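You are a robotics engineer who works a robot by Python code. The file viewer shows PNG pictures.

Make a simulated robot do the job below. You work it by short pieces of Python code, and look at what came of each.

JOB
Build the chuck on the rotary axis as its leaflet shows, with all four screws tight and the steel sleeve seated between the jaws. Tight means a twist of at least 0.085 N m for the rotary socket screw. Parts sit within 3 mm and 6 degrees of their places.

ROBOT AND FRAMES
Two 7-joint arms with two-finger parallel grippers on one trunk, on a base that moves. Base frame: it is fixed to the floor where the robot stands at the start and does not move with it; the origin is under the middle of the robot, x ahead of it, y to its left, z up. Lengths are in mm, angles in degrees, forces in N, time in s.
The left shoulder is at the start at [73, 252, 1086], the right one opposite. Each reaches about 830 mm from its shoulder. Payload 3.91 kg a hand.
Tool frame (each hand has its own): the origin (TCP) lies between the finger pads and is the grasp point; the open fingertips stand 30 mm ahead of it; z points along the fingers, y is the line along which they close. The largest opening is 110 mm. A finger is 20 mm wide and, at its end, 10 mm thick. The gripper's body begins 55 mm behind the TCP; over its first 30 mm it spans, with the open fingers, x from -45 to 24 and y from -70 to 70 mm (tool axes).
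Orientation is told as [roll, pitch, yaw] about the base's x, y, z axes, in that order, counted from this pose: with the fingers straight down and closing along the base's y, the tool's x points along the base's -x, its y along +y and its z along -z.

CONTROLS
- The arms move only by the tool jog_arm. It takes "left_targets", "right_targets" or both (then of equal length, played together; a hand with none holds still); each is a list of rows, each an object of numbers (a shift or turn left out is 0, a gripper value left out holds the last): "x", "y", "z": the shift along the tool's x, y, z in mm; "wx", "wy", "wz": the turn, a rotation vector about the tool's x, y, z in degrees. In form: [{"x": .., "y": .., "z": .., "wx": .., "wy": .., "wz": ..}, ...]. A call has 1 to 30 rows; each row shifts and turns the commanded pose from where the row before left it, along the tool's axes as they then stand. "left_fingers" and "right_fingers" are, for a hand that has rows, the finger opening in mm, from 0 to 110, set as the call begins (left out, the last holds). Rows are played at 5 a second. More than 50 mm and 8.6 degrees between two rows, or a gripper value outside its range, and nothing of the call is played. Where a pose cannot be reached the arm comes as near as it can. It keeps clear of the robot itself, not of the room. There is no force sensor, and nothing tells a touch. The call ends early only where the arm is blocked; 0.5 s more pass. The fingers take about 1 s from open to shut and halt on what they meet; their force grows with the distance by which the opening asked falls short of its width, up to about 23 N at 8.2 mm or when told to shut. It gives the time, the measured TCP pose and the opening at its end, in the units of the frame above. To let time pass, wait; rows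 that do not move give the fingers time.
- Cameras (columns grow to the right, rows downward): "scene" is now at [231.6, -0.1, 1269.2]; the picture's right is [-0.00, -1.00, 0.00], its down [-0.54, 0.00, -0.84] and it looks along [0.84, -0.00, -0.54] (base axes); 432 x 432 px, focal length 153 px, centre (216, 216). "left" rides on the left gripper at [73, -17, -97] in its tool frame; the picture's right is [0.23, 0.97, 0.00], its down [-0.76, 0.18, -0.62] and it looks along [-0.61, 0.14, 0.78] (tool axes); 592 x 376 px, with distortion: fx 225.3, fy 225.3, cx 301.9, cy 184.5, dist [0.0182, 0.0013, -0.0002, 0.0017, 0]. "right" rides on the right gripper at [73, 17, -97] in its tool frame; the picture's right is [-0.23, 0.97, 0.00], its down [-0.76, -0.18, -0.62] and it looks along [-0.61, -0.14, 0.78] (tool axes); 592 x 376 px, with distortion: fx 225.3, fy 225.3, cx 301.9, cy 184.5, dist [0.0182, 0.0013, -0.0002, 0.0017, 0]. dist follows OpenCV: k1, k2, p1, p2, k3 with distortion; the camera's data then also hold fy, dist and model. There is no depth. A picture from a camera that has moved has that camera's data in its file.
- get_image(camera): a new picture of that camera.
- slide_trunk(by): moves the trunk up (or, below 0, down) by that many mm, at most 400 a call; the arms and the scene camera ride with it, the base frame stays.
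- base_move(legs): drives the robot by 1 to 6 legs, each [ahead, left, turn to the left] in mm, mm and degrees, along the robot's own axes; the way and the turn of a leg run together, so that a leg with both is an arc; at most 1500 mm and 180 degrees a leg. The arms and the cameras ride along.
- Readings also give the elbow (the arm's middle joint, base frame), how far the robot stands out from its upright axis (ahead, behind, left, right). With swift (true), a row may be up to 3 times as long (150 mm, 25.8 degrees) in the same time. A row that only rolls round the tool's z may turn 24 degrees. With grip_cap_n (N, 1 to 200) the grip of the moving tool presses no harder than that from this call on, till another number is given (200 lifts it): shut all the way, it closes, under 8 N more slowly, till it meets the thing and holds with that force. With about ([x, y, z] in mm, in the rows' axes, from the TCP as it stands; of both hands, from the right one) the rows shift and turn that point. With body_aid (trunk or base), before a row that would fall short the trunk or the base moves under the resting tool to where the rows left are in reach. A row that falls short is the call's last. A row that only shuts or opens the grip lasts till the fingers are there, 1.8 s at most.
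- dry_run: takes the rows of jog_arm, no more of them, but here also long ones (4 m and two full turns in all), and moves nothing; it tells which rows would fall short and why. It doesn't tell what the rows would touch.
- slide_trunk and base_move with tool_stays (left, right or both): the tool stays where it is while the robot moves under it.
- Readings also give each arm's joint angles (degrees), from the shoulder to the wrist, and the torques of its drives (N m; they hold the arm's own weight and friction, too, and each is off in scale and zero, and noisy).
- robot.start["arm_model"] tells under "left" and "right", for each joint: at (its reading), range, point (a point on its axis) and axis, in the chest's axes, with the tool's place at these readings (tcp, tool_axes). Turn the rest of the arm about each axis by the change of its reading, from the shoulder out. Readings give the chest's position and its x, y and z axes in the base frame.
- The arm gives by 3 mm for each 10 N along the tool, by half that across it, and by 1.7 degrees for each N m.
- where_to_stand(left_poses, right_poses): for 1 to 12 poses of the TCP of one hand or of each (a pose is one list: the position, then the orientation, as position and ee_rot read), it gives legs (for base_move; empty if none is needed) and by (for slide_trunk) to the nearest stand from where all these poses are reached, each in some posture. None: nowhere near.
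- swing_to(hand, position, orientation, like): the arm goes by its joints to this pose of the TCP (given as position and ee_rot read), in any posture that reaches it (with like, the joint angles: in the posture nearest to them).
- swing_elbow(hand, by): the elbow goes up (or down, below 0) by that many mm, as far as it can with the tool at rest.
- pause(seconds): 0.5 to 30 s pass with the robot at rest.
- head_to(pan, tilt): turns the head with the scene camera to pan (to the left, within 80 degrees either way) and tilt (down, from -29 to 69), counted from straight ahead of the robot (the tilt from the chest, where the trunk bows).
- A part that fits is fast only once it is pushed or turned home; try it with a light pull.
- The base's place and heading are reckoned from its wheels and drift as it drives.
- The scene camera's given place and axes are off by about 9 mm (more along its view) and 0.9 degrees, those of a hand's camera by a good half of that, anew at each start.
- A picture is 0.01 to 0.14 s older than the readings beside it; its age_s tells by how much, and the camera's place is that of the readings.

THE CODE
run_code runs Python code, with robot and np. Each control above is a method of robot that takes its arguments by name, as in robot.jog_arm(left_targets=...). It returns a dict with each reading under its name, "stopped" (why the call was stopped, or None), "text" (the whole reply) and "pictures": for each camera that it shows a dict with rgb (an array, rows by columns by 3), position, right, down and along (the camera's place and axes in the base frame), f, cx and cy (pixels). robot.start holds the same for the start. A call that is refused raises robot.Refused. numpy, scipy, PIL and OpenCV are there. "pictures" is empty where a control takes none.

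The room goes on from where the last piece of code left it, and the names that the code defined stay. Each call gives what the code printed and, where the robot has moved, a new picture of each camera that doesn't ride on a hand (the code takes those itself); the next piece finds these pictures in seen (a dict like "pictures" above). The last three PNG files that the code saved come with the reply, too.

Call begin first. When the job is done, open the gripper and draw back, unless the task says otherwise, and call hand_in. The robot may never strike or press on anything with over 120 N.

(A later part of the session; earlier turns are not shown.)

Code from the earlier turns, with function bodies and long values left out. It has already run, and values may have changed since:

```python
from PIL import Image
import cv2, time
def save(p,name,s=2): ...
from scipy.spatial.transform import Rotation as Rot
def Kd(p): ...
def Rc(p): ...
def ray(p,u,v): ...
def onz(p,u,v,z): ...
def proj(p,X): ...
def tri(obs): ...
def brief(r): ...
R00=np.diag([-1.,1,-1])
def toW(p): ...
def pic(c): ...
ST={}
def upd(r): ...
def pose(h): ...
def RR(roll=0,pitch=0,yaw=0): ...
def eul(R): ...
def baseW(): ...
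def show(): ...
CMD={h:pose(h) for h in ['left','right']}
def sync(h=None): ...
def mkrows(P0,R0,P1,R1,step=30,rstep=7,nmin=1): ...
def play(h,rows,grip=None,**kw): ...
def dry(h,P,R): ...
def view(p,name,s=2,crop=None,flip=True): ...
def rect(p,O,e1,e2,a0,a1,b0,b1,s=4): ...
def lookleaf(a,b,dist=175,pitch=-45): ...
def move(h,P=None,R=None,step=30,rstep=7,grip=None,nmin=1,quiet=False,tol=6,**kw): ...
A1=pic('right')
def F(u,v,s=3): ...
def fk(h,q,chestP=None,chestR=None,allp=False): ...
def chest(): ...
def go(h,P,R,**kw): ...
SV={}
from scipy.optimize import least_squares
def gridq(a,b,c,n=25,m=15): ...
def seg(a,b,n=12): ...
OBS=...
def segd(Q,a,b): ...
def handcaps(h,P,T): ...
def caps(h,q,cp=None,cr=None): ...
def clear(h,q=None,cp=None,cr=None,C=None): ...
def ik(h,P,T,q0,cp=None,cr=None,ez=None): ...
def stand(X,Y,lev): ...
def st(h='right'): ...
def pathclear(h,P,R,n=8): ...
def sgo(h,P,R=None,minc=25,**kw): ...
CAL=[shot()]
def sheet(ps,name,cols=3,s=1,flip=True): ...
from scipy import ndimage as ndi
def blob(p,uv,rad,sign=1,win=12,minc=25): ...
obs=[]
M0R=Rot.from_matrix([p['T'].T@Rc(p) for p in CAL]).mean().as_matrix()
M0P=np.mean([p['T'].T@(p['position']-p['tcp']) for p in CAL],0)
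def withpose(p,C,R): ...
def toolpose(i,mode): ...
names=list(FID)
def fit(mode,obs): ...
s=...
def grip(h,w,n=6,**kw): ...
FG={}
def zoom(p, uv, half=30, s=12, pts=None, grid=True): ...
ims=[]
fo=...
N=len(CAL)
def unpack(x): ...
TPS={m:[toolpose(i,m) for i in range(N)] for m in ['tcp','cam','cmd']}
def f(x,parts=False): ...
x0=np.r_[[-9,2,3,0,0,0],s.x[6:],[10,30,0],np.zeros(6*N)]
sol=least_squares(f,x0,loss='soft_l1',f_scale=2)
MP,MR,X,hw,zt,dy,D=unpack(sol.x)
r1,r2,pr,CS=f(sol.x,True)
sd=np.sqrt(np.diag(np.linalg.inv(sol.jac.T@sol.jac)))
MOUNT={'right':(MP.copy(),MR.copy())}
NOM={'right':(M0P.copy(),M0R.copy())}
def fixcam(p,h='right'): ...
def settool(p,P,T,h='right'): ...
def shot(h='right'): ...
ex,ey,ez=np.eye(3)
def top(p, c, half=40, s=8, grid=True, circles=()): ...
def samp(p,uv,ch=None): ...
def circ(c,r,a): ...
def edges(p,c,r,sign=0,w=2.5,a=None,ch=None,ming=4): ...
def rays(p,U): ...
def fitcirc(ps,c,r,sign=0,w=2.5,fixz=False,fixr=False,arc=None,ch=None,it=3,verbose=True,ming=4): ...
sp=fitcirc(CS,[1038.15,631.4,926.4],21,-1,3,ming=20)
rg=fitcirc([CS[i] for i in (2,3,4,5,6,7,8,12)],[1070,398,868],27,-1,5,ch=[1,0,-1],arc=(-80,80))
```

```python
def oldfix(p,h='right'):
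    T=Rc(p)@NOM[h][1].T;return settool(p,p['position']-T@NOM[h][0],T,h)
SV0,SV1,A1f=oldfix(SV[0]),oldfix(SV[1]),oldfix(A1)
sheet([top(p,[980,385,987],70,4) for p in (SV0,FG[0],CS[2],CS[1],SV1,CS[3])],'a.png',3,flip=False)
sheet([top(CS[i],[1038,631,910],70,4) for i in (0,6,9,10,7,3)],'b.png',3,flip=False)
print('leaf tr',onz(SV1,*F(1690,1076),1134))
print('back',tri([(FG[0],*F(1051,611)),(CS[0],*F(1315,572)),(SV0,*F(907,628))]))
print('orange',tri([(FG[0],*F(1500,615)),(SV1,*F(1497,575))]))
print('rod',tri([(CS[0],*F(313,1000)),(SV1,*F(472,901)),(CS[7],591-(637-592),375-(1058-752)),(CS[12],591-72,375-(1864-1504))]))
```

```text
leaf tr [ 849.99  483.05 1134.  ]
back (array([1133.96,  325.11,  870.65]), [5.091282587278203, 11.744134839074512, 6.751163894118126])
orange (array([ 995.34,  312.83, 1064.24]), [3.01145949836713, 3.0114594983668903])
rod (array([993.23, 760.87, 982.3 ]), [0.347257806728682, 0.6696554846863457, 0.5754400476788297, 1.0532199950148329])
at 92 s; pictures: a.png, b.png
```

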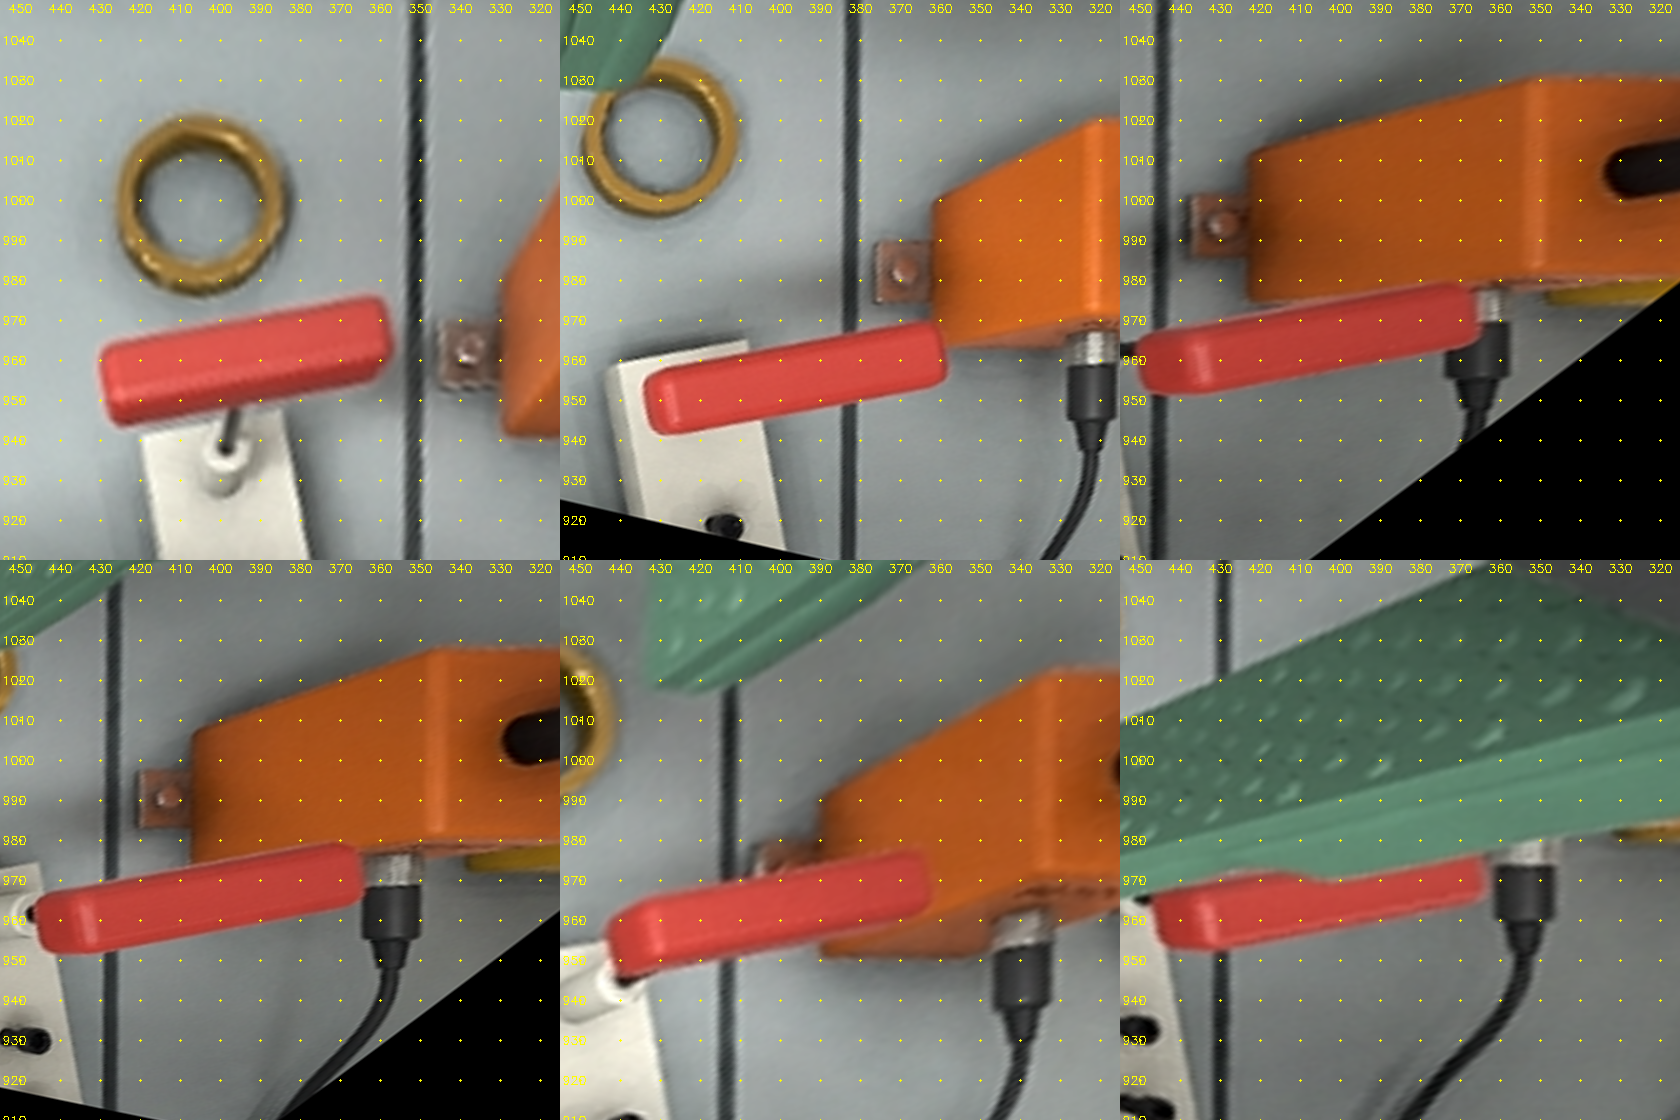

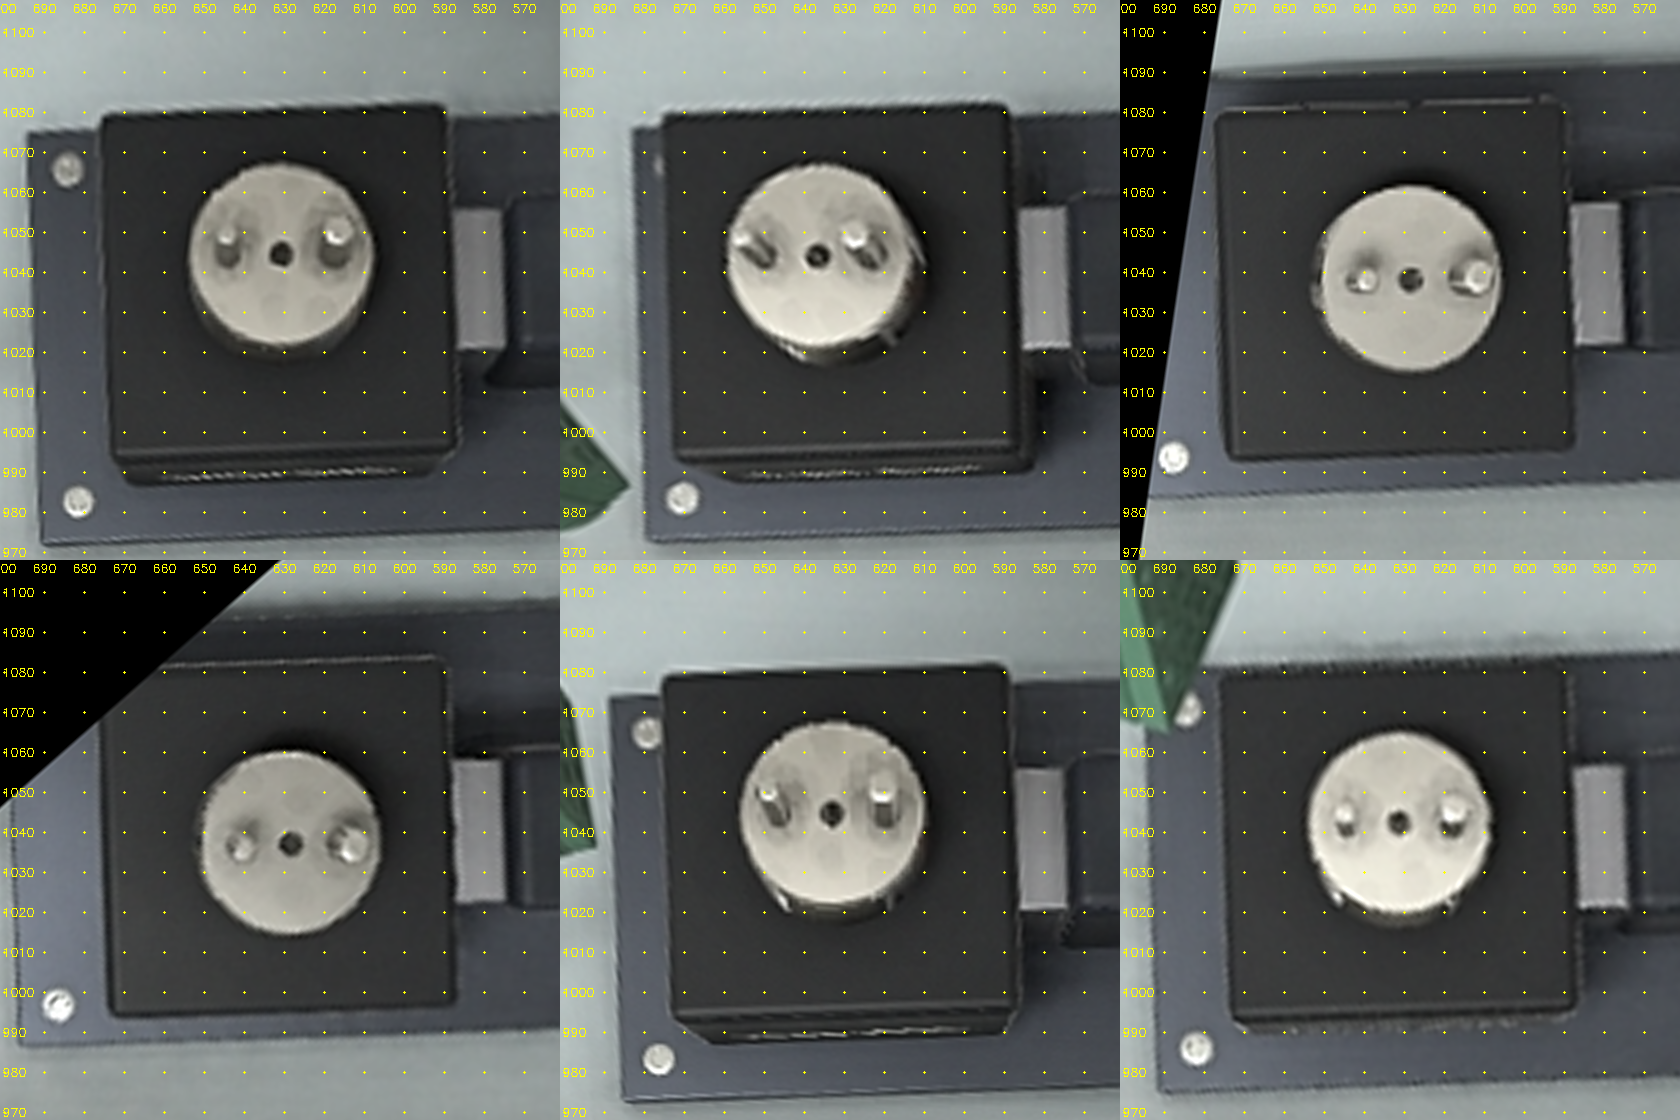

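```python
for w in FG: FG[w]=fixcam(FG[w])
print('back',tri([(FG[0],*F(1051,611)),(CS[0],*F(1315,572)),(SV0,*F(907,628))]))
print('orange',tri([(FG[0],*F(1500,615)),(SV1,*F(1497,575))]))
sheet([top(p,[1130,620,860],70,4) for p in (CS[9],CS[10],CS[0])],'a.png',3,flip=False)
OBS['keyR']=np.vstack([seg([963+d,432,z],[975+d,364,z]) for d in (-8,8) for z in (970,988)]+[seg([969,398,880],[969,398,975])])
OBS['orange']=np.vstack([circ([1020,272,z],24,np.radians(np.arange(0,360,30))) for z in (980,1010,1040)]+[seg([990,303,935],[1052,303,935])])
OBS['leafA']=gridq([698,473,860.],[730,918,860],[853,470,1136],45,20)
OBS['leafB']=gridq([758,970,860.],[773,1412,860],[913,966,1139],45,20)
OBS['rods']=np.vstack([seg([x,y,870],[x,y,985]) for x,y in [(993,761),(1117,762),(995,940),(1120,940)]])
WALL=1165
def handcaps(h,P,T):
    s=1 if h=='right' else -1
    L=lambda *v:P+T@np.array(v,float)
    return [('wrist',L(0,-25,-190),L(0,25,-190),52),('neck',L(0,0,-190),L(0,0,-120),48),('body',L(8,-56,-72),L(8,56,-72),20),('body',L(-28,-56,-72),L(-28,56,-72),20),('body',L(-10,-45,-100),L(-10,45,-100),36),('cam',L(72,22*s-12,-103),L(72,22*s+12,-103),26),('cable',L(72,20*s,-120),L(50,0,-190),20)]
for yaw in (0,-15,-25,-35,-50):
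    print(yaw,clear('right',C=handcaps('right',np.array([1068,401.5,893]),RR(0,0,yaw))))
q0=np.array(ST['right_joint angles'])
for ez_ in (1150,1220,1300):
    q,e=ik('right',np.array([1068,401.5,893]),RR(0,0,-25),q0,ez=ez_);print(e,q.round(),fk('right',q,allp=True)[2][3],clear('right',q))
```

```text
back (array([1136.43,  325.54,  870.88]), [9.575801143860739, 13.886805020376114, 4.947442653729622])
orange (array([1020.59,  261.02, 1024.27]), [0.18666808309075117, 0.18666808309067057])
0 [(-3, 'cam', 'keyR'), (14, 'cable', 'keyR'), (33, 'body', 'orange'), (44, 'body', 'orange')]
-15 [(4, 'cam', 'keyR'), (22, 'cable', 'keyR'), (35, 'body', 'orange'), (35, 'body', 'wall')]
-25 [(12, 'cam', 'keyR'), (28, 'body', 'wall'), (30, 'body', 'orange'), (31, 'cable', 'keyR')]
-35 [(22, 'body', 'wall'), (22, 'cam', 'keyR'), (27, 'body', 'keyR'), (27, 'body', 'wall')]
-50 [(16, 'body', 'wall'), (18, 'body', 'keyR'), (20, 'body', 'wall'), (21, 'body', 'keyR')]
5.416049492237877e-05 [  99.   38.  -93.   60.  -92.   78. -132.] [ 780.44  312.16 1150.38] [(12, 'cam', 'keyR'), (28, 'body', 'wall'), (30, 'body', 'orange'), (31, 'cable', 'keyR')]
7.053895579663424e-05 [ 116.   32. -132.   60.  -63.   61. -136.] [ 799.17  336.83 1219.95] [(12, 'cam', 'keyR'), (28, 'body', 'wall'), (30, 'body', 'orange'), (31, 'cable', 'keyR')]
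0.02428998858507145 [ 121.   27. -147.   60.  -48.   55. -141.] [ 807.42  358.41 1242.59] [(12, 'cam', 'keyR'), (28, 'body', 'wall'), (30, 'body', 'orange'), (31, 'cable', 'keyR')]
at 92 s; pictures: a.png
```

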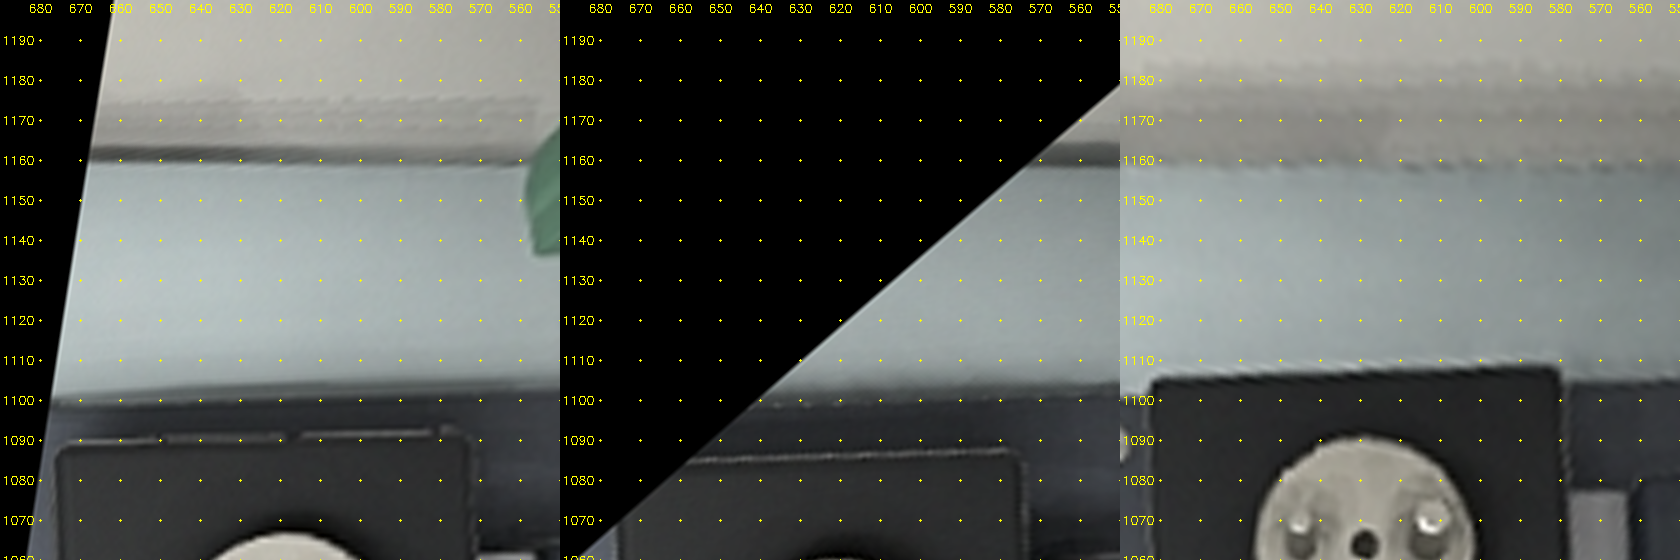

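```python
AX0=np.array([1038.25,631.4,926.3]);AYAW=np.degrees(np.arctan2(3.05,95.2));RA=Rot.from_euler('z',AYAW,degrees=True).as_matrix()
BOLT=X[:4].copy()
def axp(x,y,z=0): return AX0+RA@np.array([x,y,z],float)
print(AYAW,(BOLT-AX0)@RA)
grip('right',82)
sgo('right',[1060,420,1080],RR(0,0,-35),minc=20);st();V1=shot()
sgo('right',[1068,401.5,960],RR(0,0,-35),minc=15,step=20);st();V2=shot()
rg=fitcirc([V1,V2,FG[110]],[1068,401.5,873],28.7,-1,3,ch=[1,0,-1],arc=(-80,80))
ri=fitcirc([V1,V2,FG[110]],[1068,401.5,873],22,1,3,ch=[1,0,-1],arc=(110,250))
sheet([top(p,rg[:3],40,8,circles=[(rg[0],rg[1],rg[3]),(ri[0],ri[1],ri[3])]) for p in (V1,V2)],'a.png',2,flip=False);view(V2,'b.png',2)
```

```text
1.8350039340719277 [[ -48.01   57.7   -55.14]
 [ -47.67 -117.2   -55.14]
 [  47.61 -117.24  -55.14]
 [  47.21   57.77  -55.14]]
right at [1058.02  419.75 1078.2 ] [ -0.1   0.3 -35.2] err [-1.98 -0.25 -1.8 ] [ 0.09  0.3  -0.2 ] grip 81.8
  elbow [ 770.11  319.42 1306.4 ] q [134.3, 35.9, -124.3, 68.7, -64.1, 80.8, -120.2] [(32, 'body', 'wall'), (37, 'body', 'wall'), (41, 'wrist', 'wall')]
right at [1067.67  401.42  959.8 ] [ -0.    0.1 -35.1] err [-0.33 -0.08 -0.2 ] [ 0.06  0.08 -0.1 ] grip 81.8
  elbow [ 785.53  311.75 1241.4 ] q [120.5, 36.7, -122.4, 65.3, -70.2, 71.2, -122.1] [(24, 'body', 'wall'), (29, 'body', 'wall'), (33, 'body', 'orange')]
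circle [1066.66  400.34  874.6    28.5 ] n 164 mad 0.1
circle [1067.05  400.29  874.35   22.56] n 143 mad 0.2
at 97 s; pictures: scene, a.png, b.png
```

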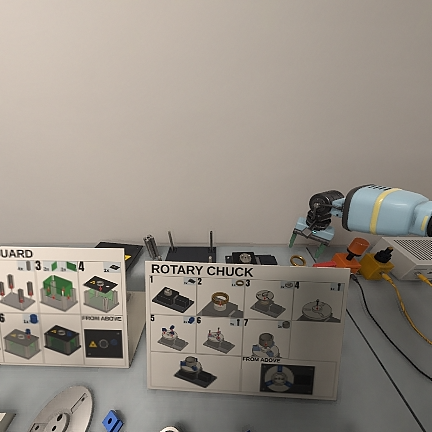

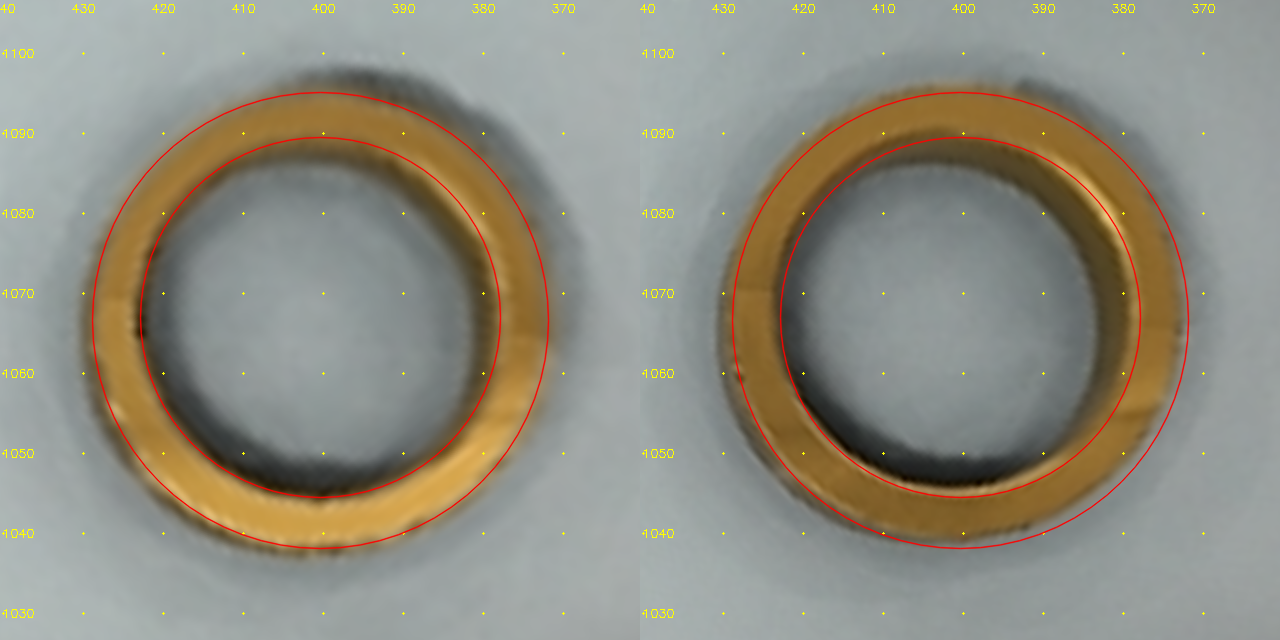

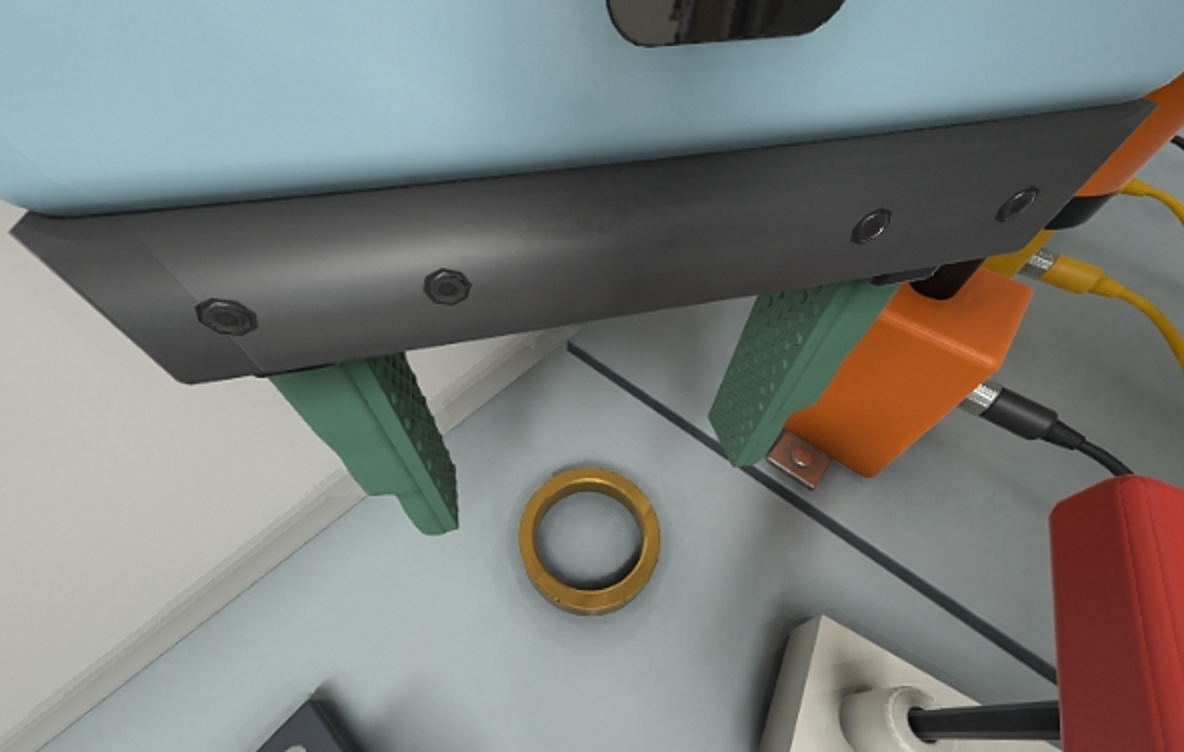

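```python
sgo('right',[1068,401.4,893],minc=15,step=12);st();V3=shot()
rg=fitcirc([V3],[1068,401.5,873],28.5,-1,3,ch=[1,0,-1],arc=(-60,60),fixr=True)
print('grip',grip('right',0,8));V4=shot()
sgo('right',[1068,401.4,930],minc=15,step=10);V5=shot()
sheet([V3,V4,V5],'a.png',2,1.5)
```

```text
right at [1066.32  399.96  891.3 ] [ -0.1   0.1 -35. ] err [-1.68 -1.44 -1.7 ] [-0.02  0.14  0.  ] grip 81.8
  elbow [ 792.72  321.15 1202.2 ] q [112.6, 35.0, -122.0, 61.4, -71.9, 65.4, -123.2] [(19, 'cam', 'keyR'), (24, 'body', 'keyR'), (25, 'body', 'wall')]
circle [1067.5   399.73  871.99   28.5 ] n 42 mad 0.0
grip 55.8
right at [1066.97  399.41  928.7 ] [  0.    0.1 -35. ] err [-1.03 -1.99 -1.3 ] [ 0.06  0.08 -0.  ] grip 55.8
at 102 s; pictures: scene, a.png
```

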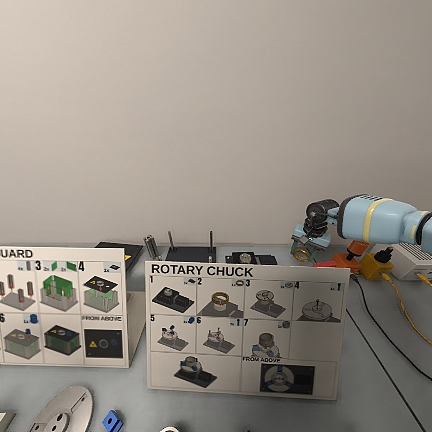

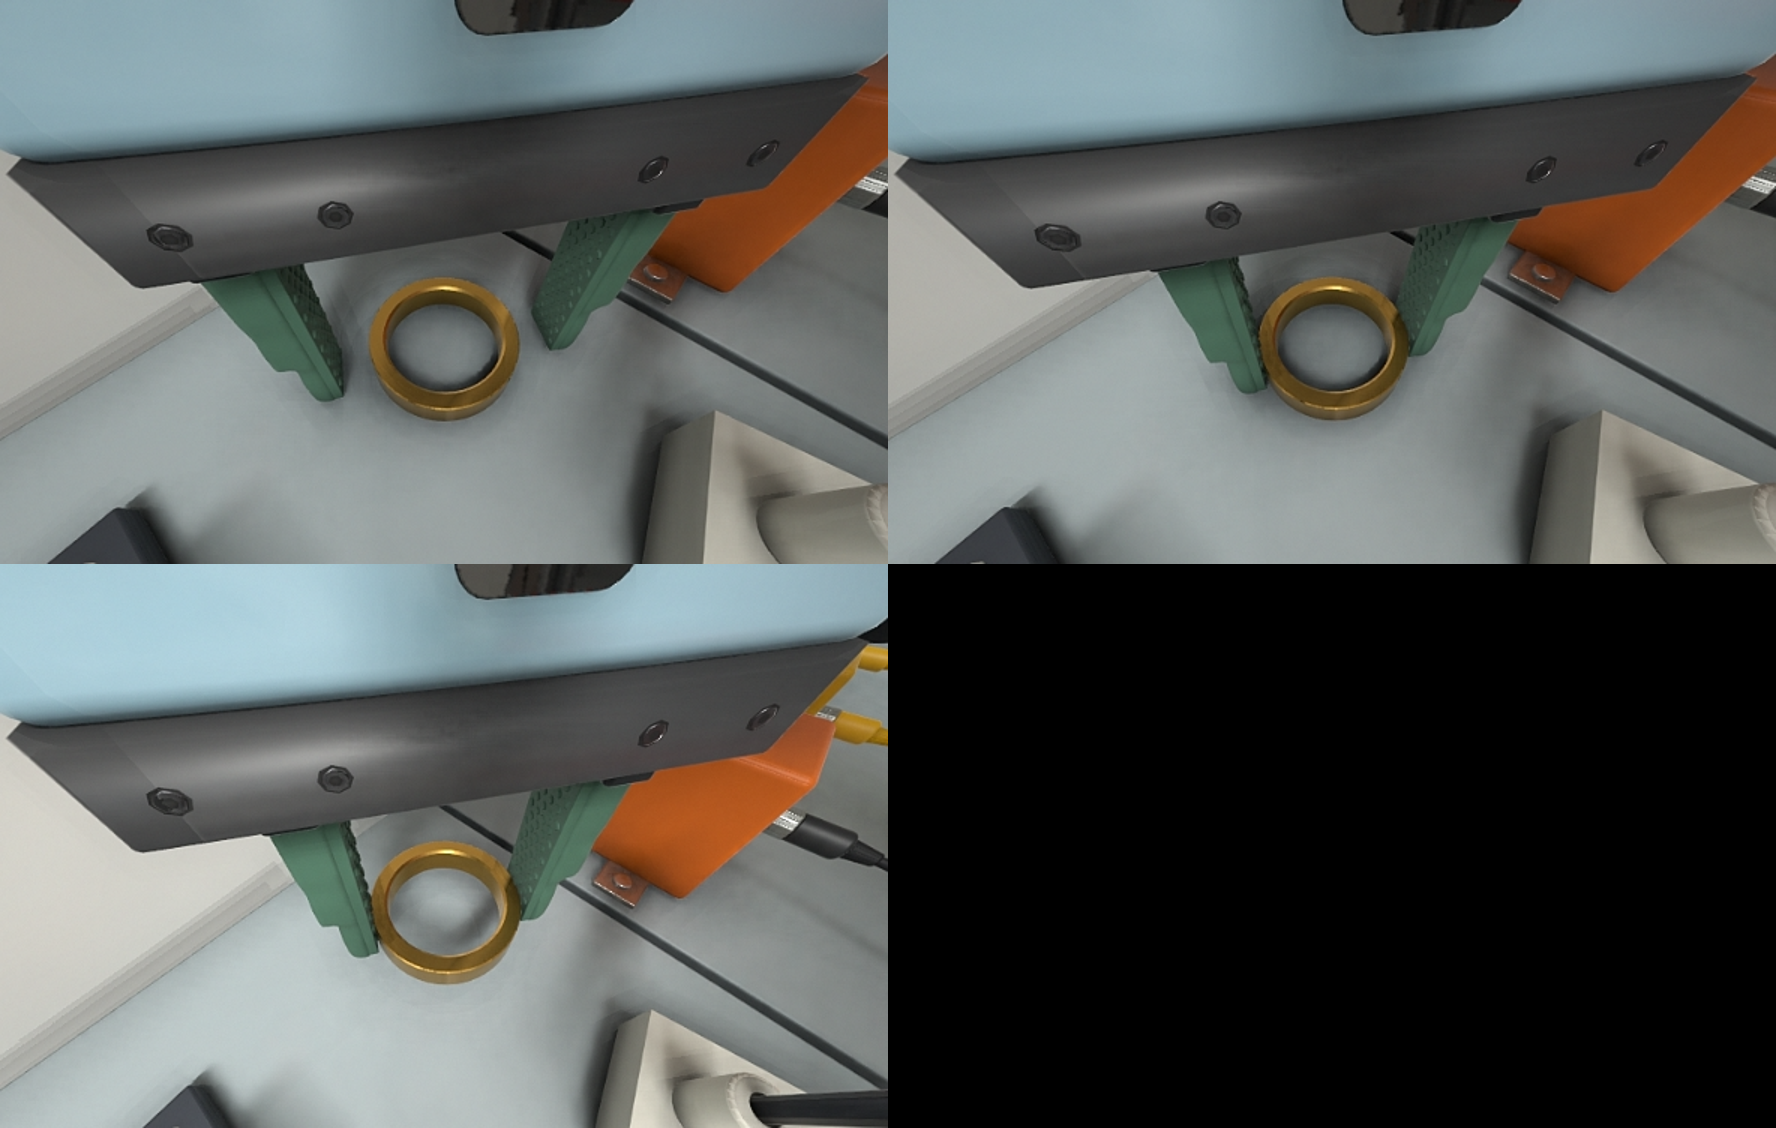

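```python
def inhand(p,h='right'): return settool(p,np.zeros(3),R00,h)
FEAT={'fl':(BOLT[0],4.9,1),'fr':(BOLT[1],4.9,1),'br':(BOLT[2],4.9,1),'bl':(BOLT[3],4.9,1),'hole':(AX0,2.9,-1)}
def locate(p,feats=None,sp=0.8,sr=0.1,win=6,verbose=True,h='right',skip=()):
    feats=FEAT if feats is None else feats
    ob=[]
    for n,(Xf,r,sg) in feats.items():
        if n in skip: continue
        if (Xf-p['position'])@p['along']<20: continue
        c=blob(p,proj(p,Xf)[0],r*225/np.linalg.norm(Xf-p['position']),sg,win)
        if c is not None: ob.append((n,Xf,c))
    mk=lambda x:settool(p,p['tcp']+x[:3],Rot.from_rotvec(x[3:],degrees=True).as_matrix()@p['T'],h)
    def f(x):
        q=mk(x);return np.concatenate([(proj(q,Xf)[0]-c)/0.15 for n,Xf,c in ob]+[x[:3]/sp,x[3:]/sr])
    s=least_squares(f,np.zeros(6),loss='soft_l1',f_scale=2);q=mk(s.x)
    if verbose: print('locate',[o[0] for o in ob],'corr',s.x,'res px',(s.fun[:-6]*0.15),'tcp',q['tcp'],'tcp-cmd',q['tcp']-p['cmd'][0])
    q['nfeat']=len(ob);return q
def elbow_up(h='right',z=None):
    r=upd(robot.swing_elbow(hand=h,by=60));st(h)
hv=inhand(V5)
ro=fitcirc([hv],[0,0,-19],28.5,-1,2.5,ch=[1,0,-1],arc=(-60,60),fixr=True)
ri=fitcirc([hv],[0,0,ro[2]],22.3,1,2,ch=[1,0,-1],arc=(110,250),fixz=True)
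rb=fitcirc([hv],[ro[0],ro[1],-31],28.5,-1,2.5,ch=[1,0,-1],arc=(130,230),fixr=True)
Image.fromarray(top(hv,[0,0,ro[2]],40,10,circles=[(ro[0],ro[1],ro[3]),(ri[0],ri[1],ri[3])])).save('a.png')
sgo('right',[1068,401.4,1040],minc=15);
sgo('right',[1045,560,1040],RR(0,0,0));st()
upd(robot.swing_elbow(hand='right',by=50));st()
sgo('right',[1038.2,631.4,990],RR(0,0,0));st()
V6=locate(shot());view(V6,'b.png',2)
```

```text
circle [  1.56   0.01 -19.18  28.5 ] n 42 mad 0.04
circle [  1.02   0.28 -19.18  22.12] n 49 mad 0.0
circle [  1.27   0.08 -30.83  28.5 ] n 36 mad 0.01
right at [1066.5   401.45 1038.7 ] [  0.2  -0.1 -35.1] err [-1.5   0.05 -1.3 ] [ 0.11 -0.2  -0.1 ] grip 0.0
right at [1045.16  558.16 1036.9 ] [-0.3  0.2 -0.1] err [ 0.16 -1.84 -3.1 ] [-0.3  0.2 -0.1] grip 0.0
  elbow [ 806.83  373.52 1283.6 ] q [126.8, 25.6, -115.9, 75.0, -69.7, 77.7, -136.3] [(68, 'wrist', 'wall'), (72, 'fore2', 'wall'), (72, 'neck', 'wall')]
  elbow [ 799.43  402.23 1328.3 ] q [137.1, 19.2, -135.1, 75.1, -52.9, 67.2, -142.2] [(68, 'wrist', 'wall'), (72, 'body', 'wall'), (73, 'fore2', 'wall')]
right at [1036.86  632.05  989.3 ] [-0.3  0.1 -0.3] err [-1.34  0.65 -0.7 ] [-0.3  0.1 -0.3] grip 0.0
  elbow [ 822.8   433.51 1283.9 ] q [126.7, 14.1, -124.9, 72.8, -63.1, 67.9, -131.7] [(56, 'fore', 'leafA'), (75, 'wrist', 'wall'), (79, 'body', 'wall')]
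locate ['fl', 'fr', 'br', 'bl', 'hole'] corr [ 0.03 -0.45  0.19  0.05  0.03  0.05] res px [ 0.01  0.08 -0.06 -0.03  0.1   0.01  0.13 -0.11 -0.13  0.03] tcp [1036.82  631.22  989.37] tcp-cmd [-1.38 -0.18 -0.63]
at 107 s; pictures: scene, a.png, b.png
```

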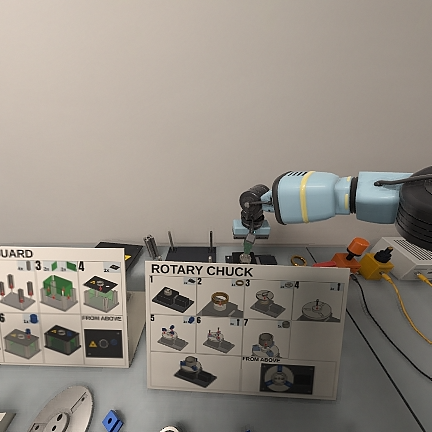

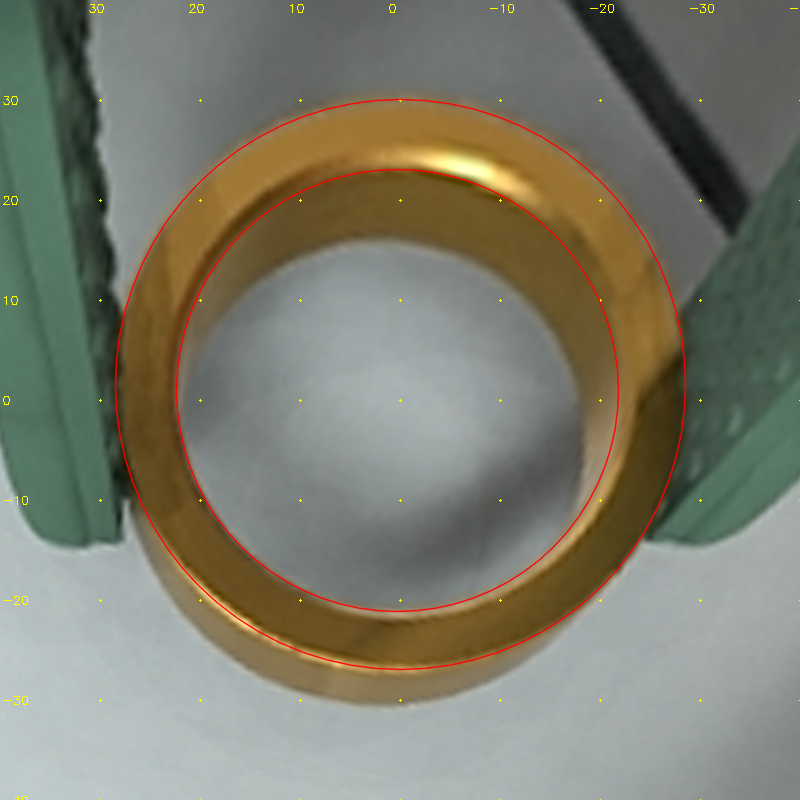

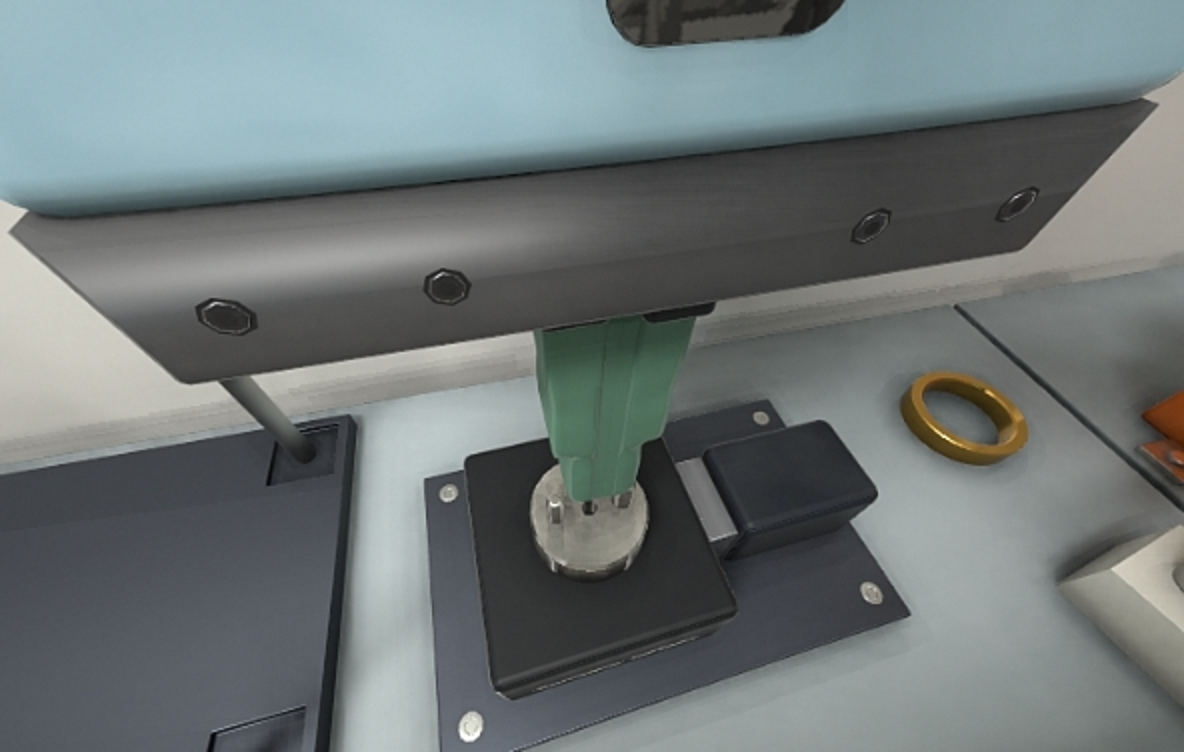

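```python
for v in (V4,V5):
    hv=inhand(v);ro=fitcirc([hv],[1.5,0,-19],28.5,-1,2.5,ch=[1,0,-1],arc=(-60,60),fixr=True);rb=fitcirc([hv],[ro[0],ro[1],-31],28.5,-1,2.5,ch=[1,0,-1],arc=(130,230),fixr=True)
c=onz(V6,*F(968,408,2),872);print(c)
sgo('right',[1045,560,1050]);grip('right',82)
sgo('right',[c[0]-5,c[1]+5,1050],RR(0,0,-35),minc=15);st();V1=shot()
rg=fitcirc([V1,V6],c,28.5,-1,4,ch=[1,0,-1],arc=(-80,80),fixr=True)
view(V1,'a.png',2)
Image.fromarray(np.hstack([zoom(v,(295,140),(75,55),6,grid=False)[::-1,::-1] for v in (V4,V5)])).save('b.png')
```

```text
circle [  1.23   0.11 -18.77  28.5 ] n 42 mad 0.0
circle [  1.73  -0.16 -32.38  28.5 ] n 36 mad 0.08
circle [  1.44   0.02 -19.06  28.5 ] n 42 mad 0.0
circle [  1.4    0.04 -31.32  28.5 ] n 36 mad 0.01
[1068.61  396.85  872.  ]
right at [1045.04  560.39 1048.1 ] [-0.2  0.1 -0.2] err [ 0.04  0.39 -1.9 ] [-0.2  0.1 -0.2] grip 0.0
right at [1061.56  401.04 1049.7 ] [ -0.3   0.1 -34.8] err [-2.06 -0.81 -0.3 ] [-0.19  0.25  0.2 ] grip 82.1
  elbow [ 774.11  307.77 1286.9 ] q [131.1, 37.6, -123.7, 68.0, -66.5, 79.0, -122.1] [(29, 'body', 'wall'), (34, 'body', 'wall'), (37, 'wrist', 'wall')]
circle [1067.74  397.68  871.97   28.5 ] n 110 mad 0.1
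at 113 s; pictures: scene, a.png, b.png
```

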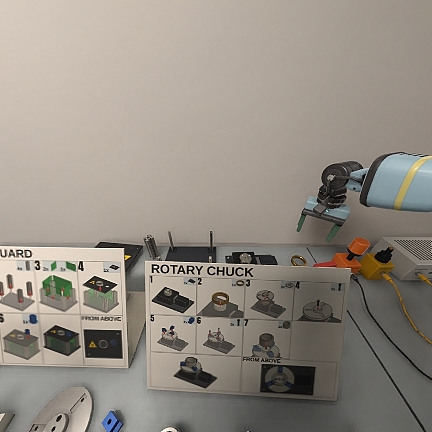

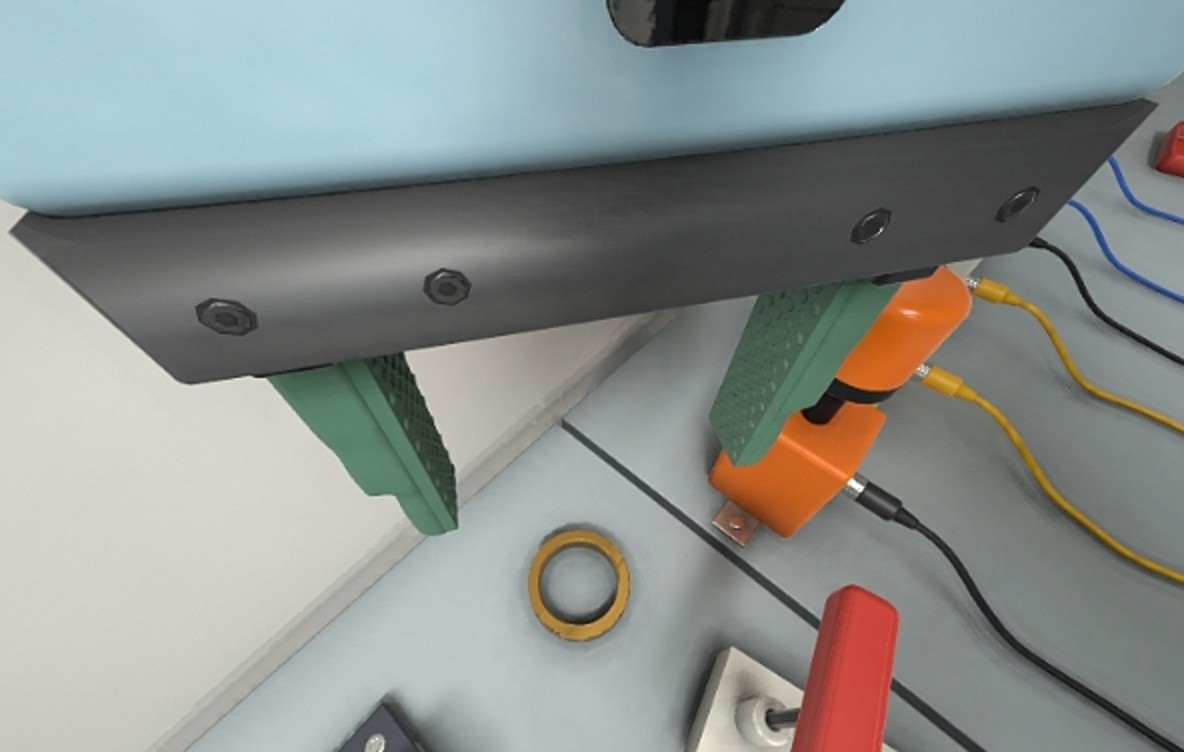

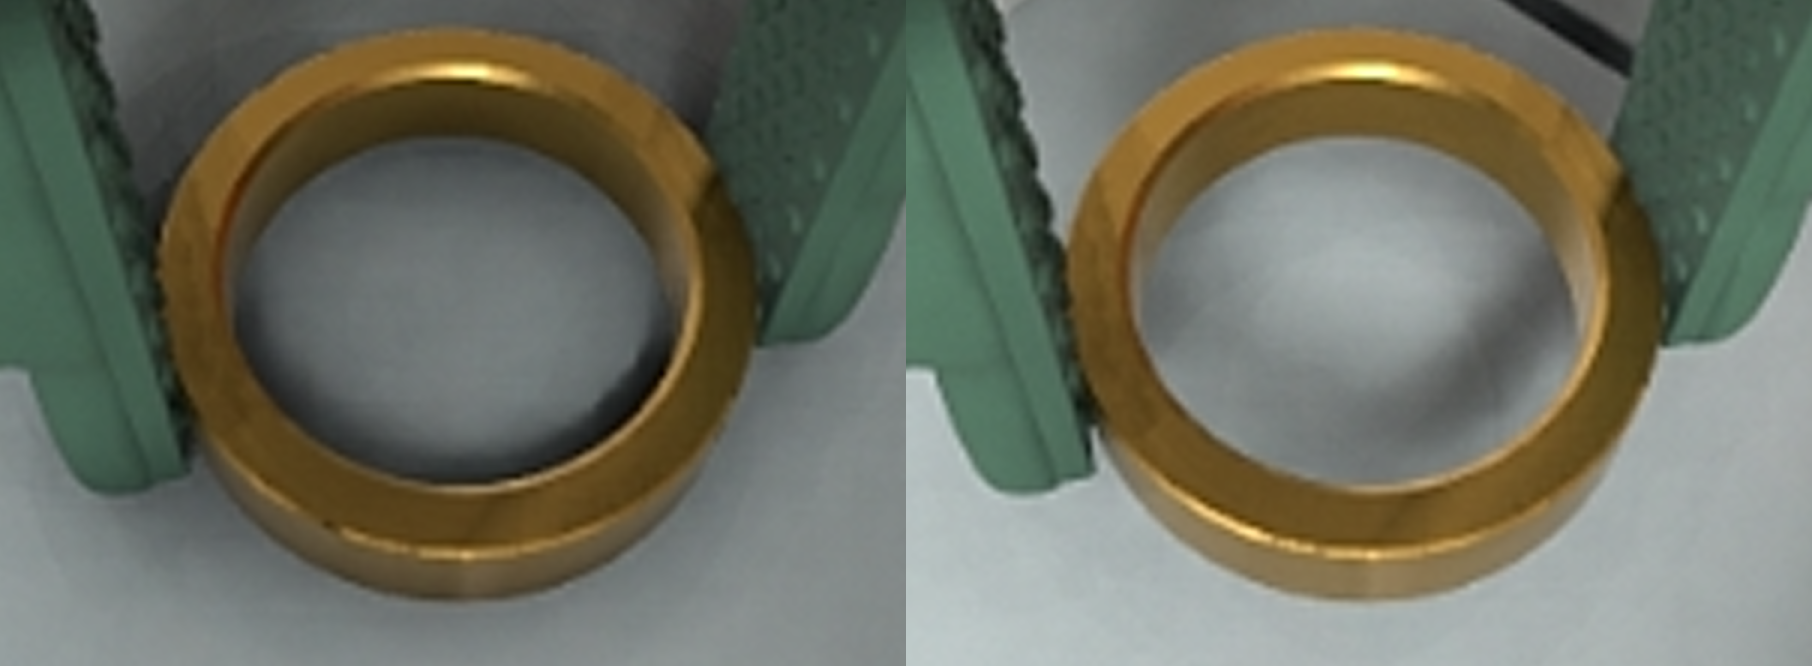

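```python
sgo('right',[1068.7,398.7,960],minc=15,step=20);
sgo('right',[1068.7,398.7,893],minc=14,step=12);st();V3=shot()
hv=inhand(V3);fitcirc([hv],[0,0,-19],28.5,-1,3,ch=[1,0,-1],arc=(-60,60),fixr=True)
print('grip',grip('right',0,8))
def ringpos():
    v=shot();hv=inhand(v);print('grip',ST['right_grip_width'],end=' ');return v,fitcirc([hv],[0,0,-19],28.5,-1,3,ch=[1,0,-1],arc=(-60,60),fixr=True)
ringpos()
sgo('right',[1068.7,398.7,901],minc=14,step=4);ringpos()
upd(robot.pause(seconds=4));ringpos()
sgo('right',[1068.7,398.7,925],minc=14,step=30);v,_=ringpos()
view(v,'a.png',2)
```

```text
right at [1067.78  398.61  959.4 ] [ -0.3   0.2 -34.8] err [-0.92 -0.09 -0.6 ] [-0.13  0.34  0.2 ] grip 82.1
right at [1066.66  399.35  891.7 ] [ -0.3   0.2 -34.8] err [-2.04  0.65 -1.3 ] [-0.13  0.34  0.2 ] grip 82.1
  elbow [ 794.18  324.05 1207.9 ] q [114.3, 34.2, -125.0, 61.2, -69.5, 64.5, -124.0] [(22, 'body', 'wall'), (22, 'cam', 'keyR'), (27, 'body', 'keyR')]
circle [  0.7   -1.53 -21.02  28.5 ] n 42 mad 0.01
grip 55.5
grip 55.5 circle [  0.23   0.08 -20.52  28.5 ] n 42 mad 0.06
right at [1067.25  399.34  901.3 ] [ -0.2   0.1 -34.8] err [-1.45  0.64  0.3 ] [-0.11  0.2   0.2 ] grip 55.5
grip 55.5 circle [ -0.09   0.09 -20.17  28.5 ] n 42 mad 0.09
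grip 55.5 circle [  0.2    0.03 -20.49  28.5 ] n 42 mad 0.02
right at [1066.6   398.85  923.8 ] [ -0.2   0.2 -34.8] err [-2.1   0.15 -1.2 ] [-0.05  0.28  0.2 ] grip 55.5
grip 55.5 circle [  0.14   0.06 -20.44  28.5 ] n 42 mad 0.01
at 123 s; pictures: scene, a.png
```

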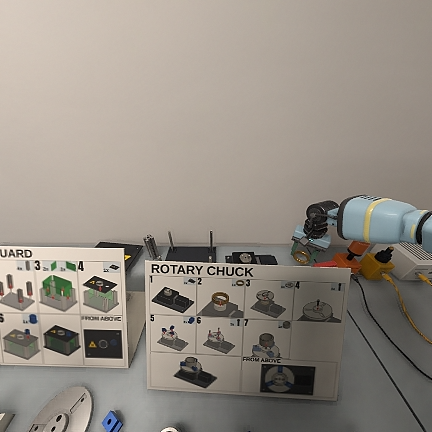

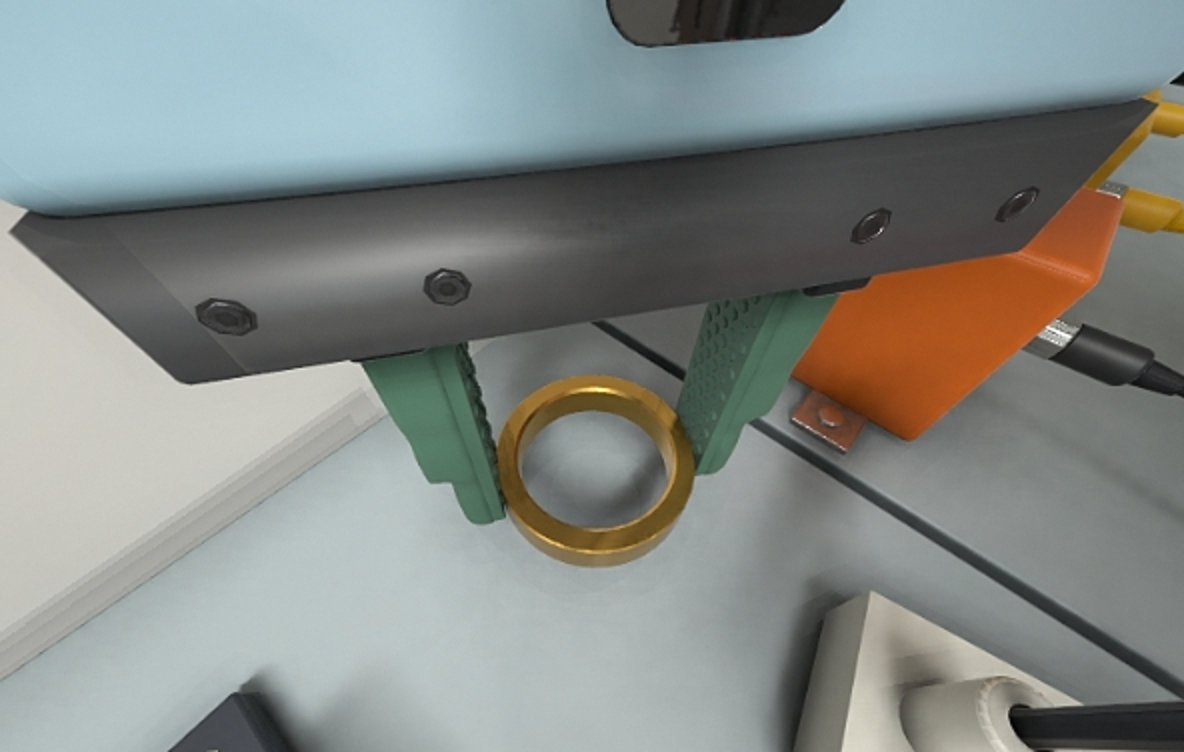

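```python
def held(w,h='right',tol=2.5):
    if abs(ST[h+'_grip_width']-w)>tol: raise RuntimeError('grip changed: %s'%ST[h+'_grip_width'])
for P,R in [([1068.7,398.7,950],None),([1068.7,398.7,985],None),([1055,470,990],RR(0,0,-25)),([1045,550,990],RR(0,0,-10))]:
    sgo('right',P,R,minc=15,step=10,rstep=3);held(55.5)
upd(robot.swing_elbow(hand='right',by=50));st();held(55.5)
sgo('right',[1038.2,631.4,985],RR(0,0,0),step=10,rstep=3);st();held(55.5)
v,ro=ringpos();V6=locate(v);view(V6,'a.png',2)
```

```text
right at [1067.2   400.23  947.9 ] [ -0.2   0.2 -34.8] err [-1.5   1.53 -2.1 ] [-0.05  0.28  0.2 ] grip 55.5
right at [1068.14  398.58  985.1 ] [ -0.2   0.2 -34.8] err [-0.56 -0.12  0.1 ] [-0.05  0.28  0.2 ] grip 55.5
right at [1055.15  470.6   988.4 ] [ -0.2   0.  -25.1] err [ 0.15  0.6  -1.6 ] [-0.18  0.08 -0.1 ] grip 55.5
right at [1045.14  551.12  987.8 ] [ -0.3   0.  -10.1] err [ 0.14  1.12 -2.2 ] [-0.3   0.05 -0.1 ] grip 55.5
  elbow [ 806.96  404.56 1311.6 ] q [133.0, 18.5, -138.9, 75.2, -53.2, 61.0, -133.0] [(62, 'body', 'wall'), (63, 'wrist', 'wall'), (66, 'body', 'wall')]
right at [1039.01  631.9   983.1 ] [-0.1  0.1  0.1] err [ 0.81  0.5  -1.9 ] [-0.1  0.1  0.1] grip 55.5
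  elbow [ 824.12  439.68 1282.1 ] q [127.3, 13.3, -126.6, 72.4, -61.6, 66.6, -132.5] [(53, 'fore', 'leafA'), (74, 'wrist', 'wall'), (78, 'body', 'wall')]
grip 55.5 circle [  0.35  -0.03 -20.76  28.5 ] n 42 mad 0.01
locate ['fl', 'fr', 'bl', 'hole'] corr [-0.19  0.76  0.81  0.01  0.02 -0.1 ] res px [ 0.07 -0.14  0.03  0.01 -0.27  0.17  0.07  0.02] tcp [1038.8   632.31  984.28] tcp-cmd [ 0.6   0.91 -0.72]
at 133 s; pictures: scene, a.png
```

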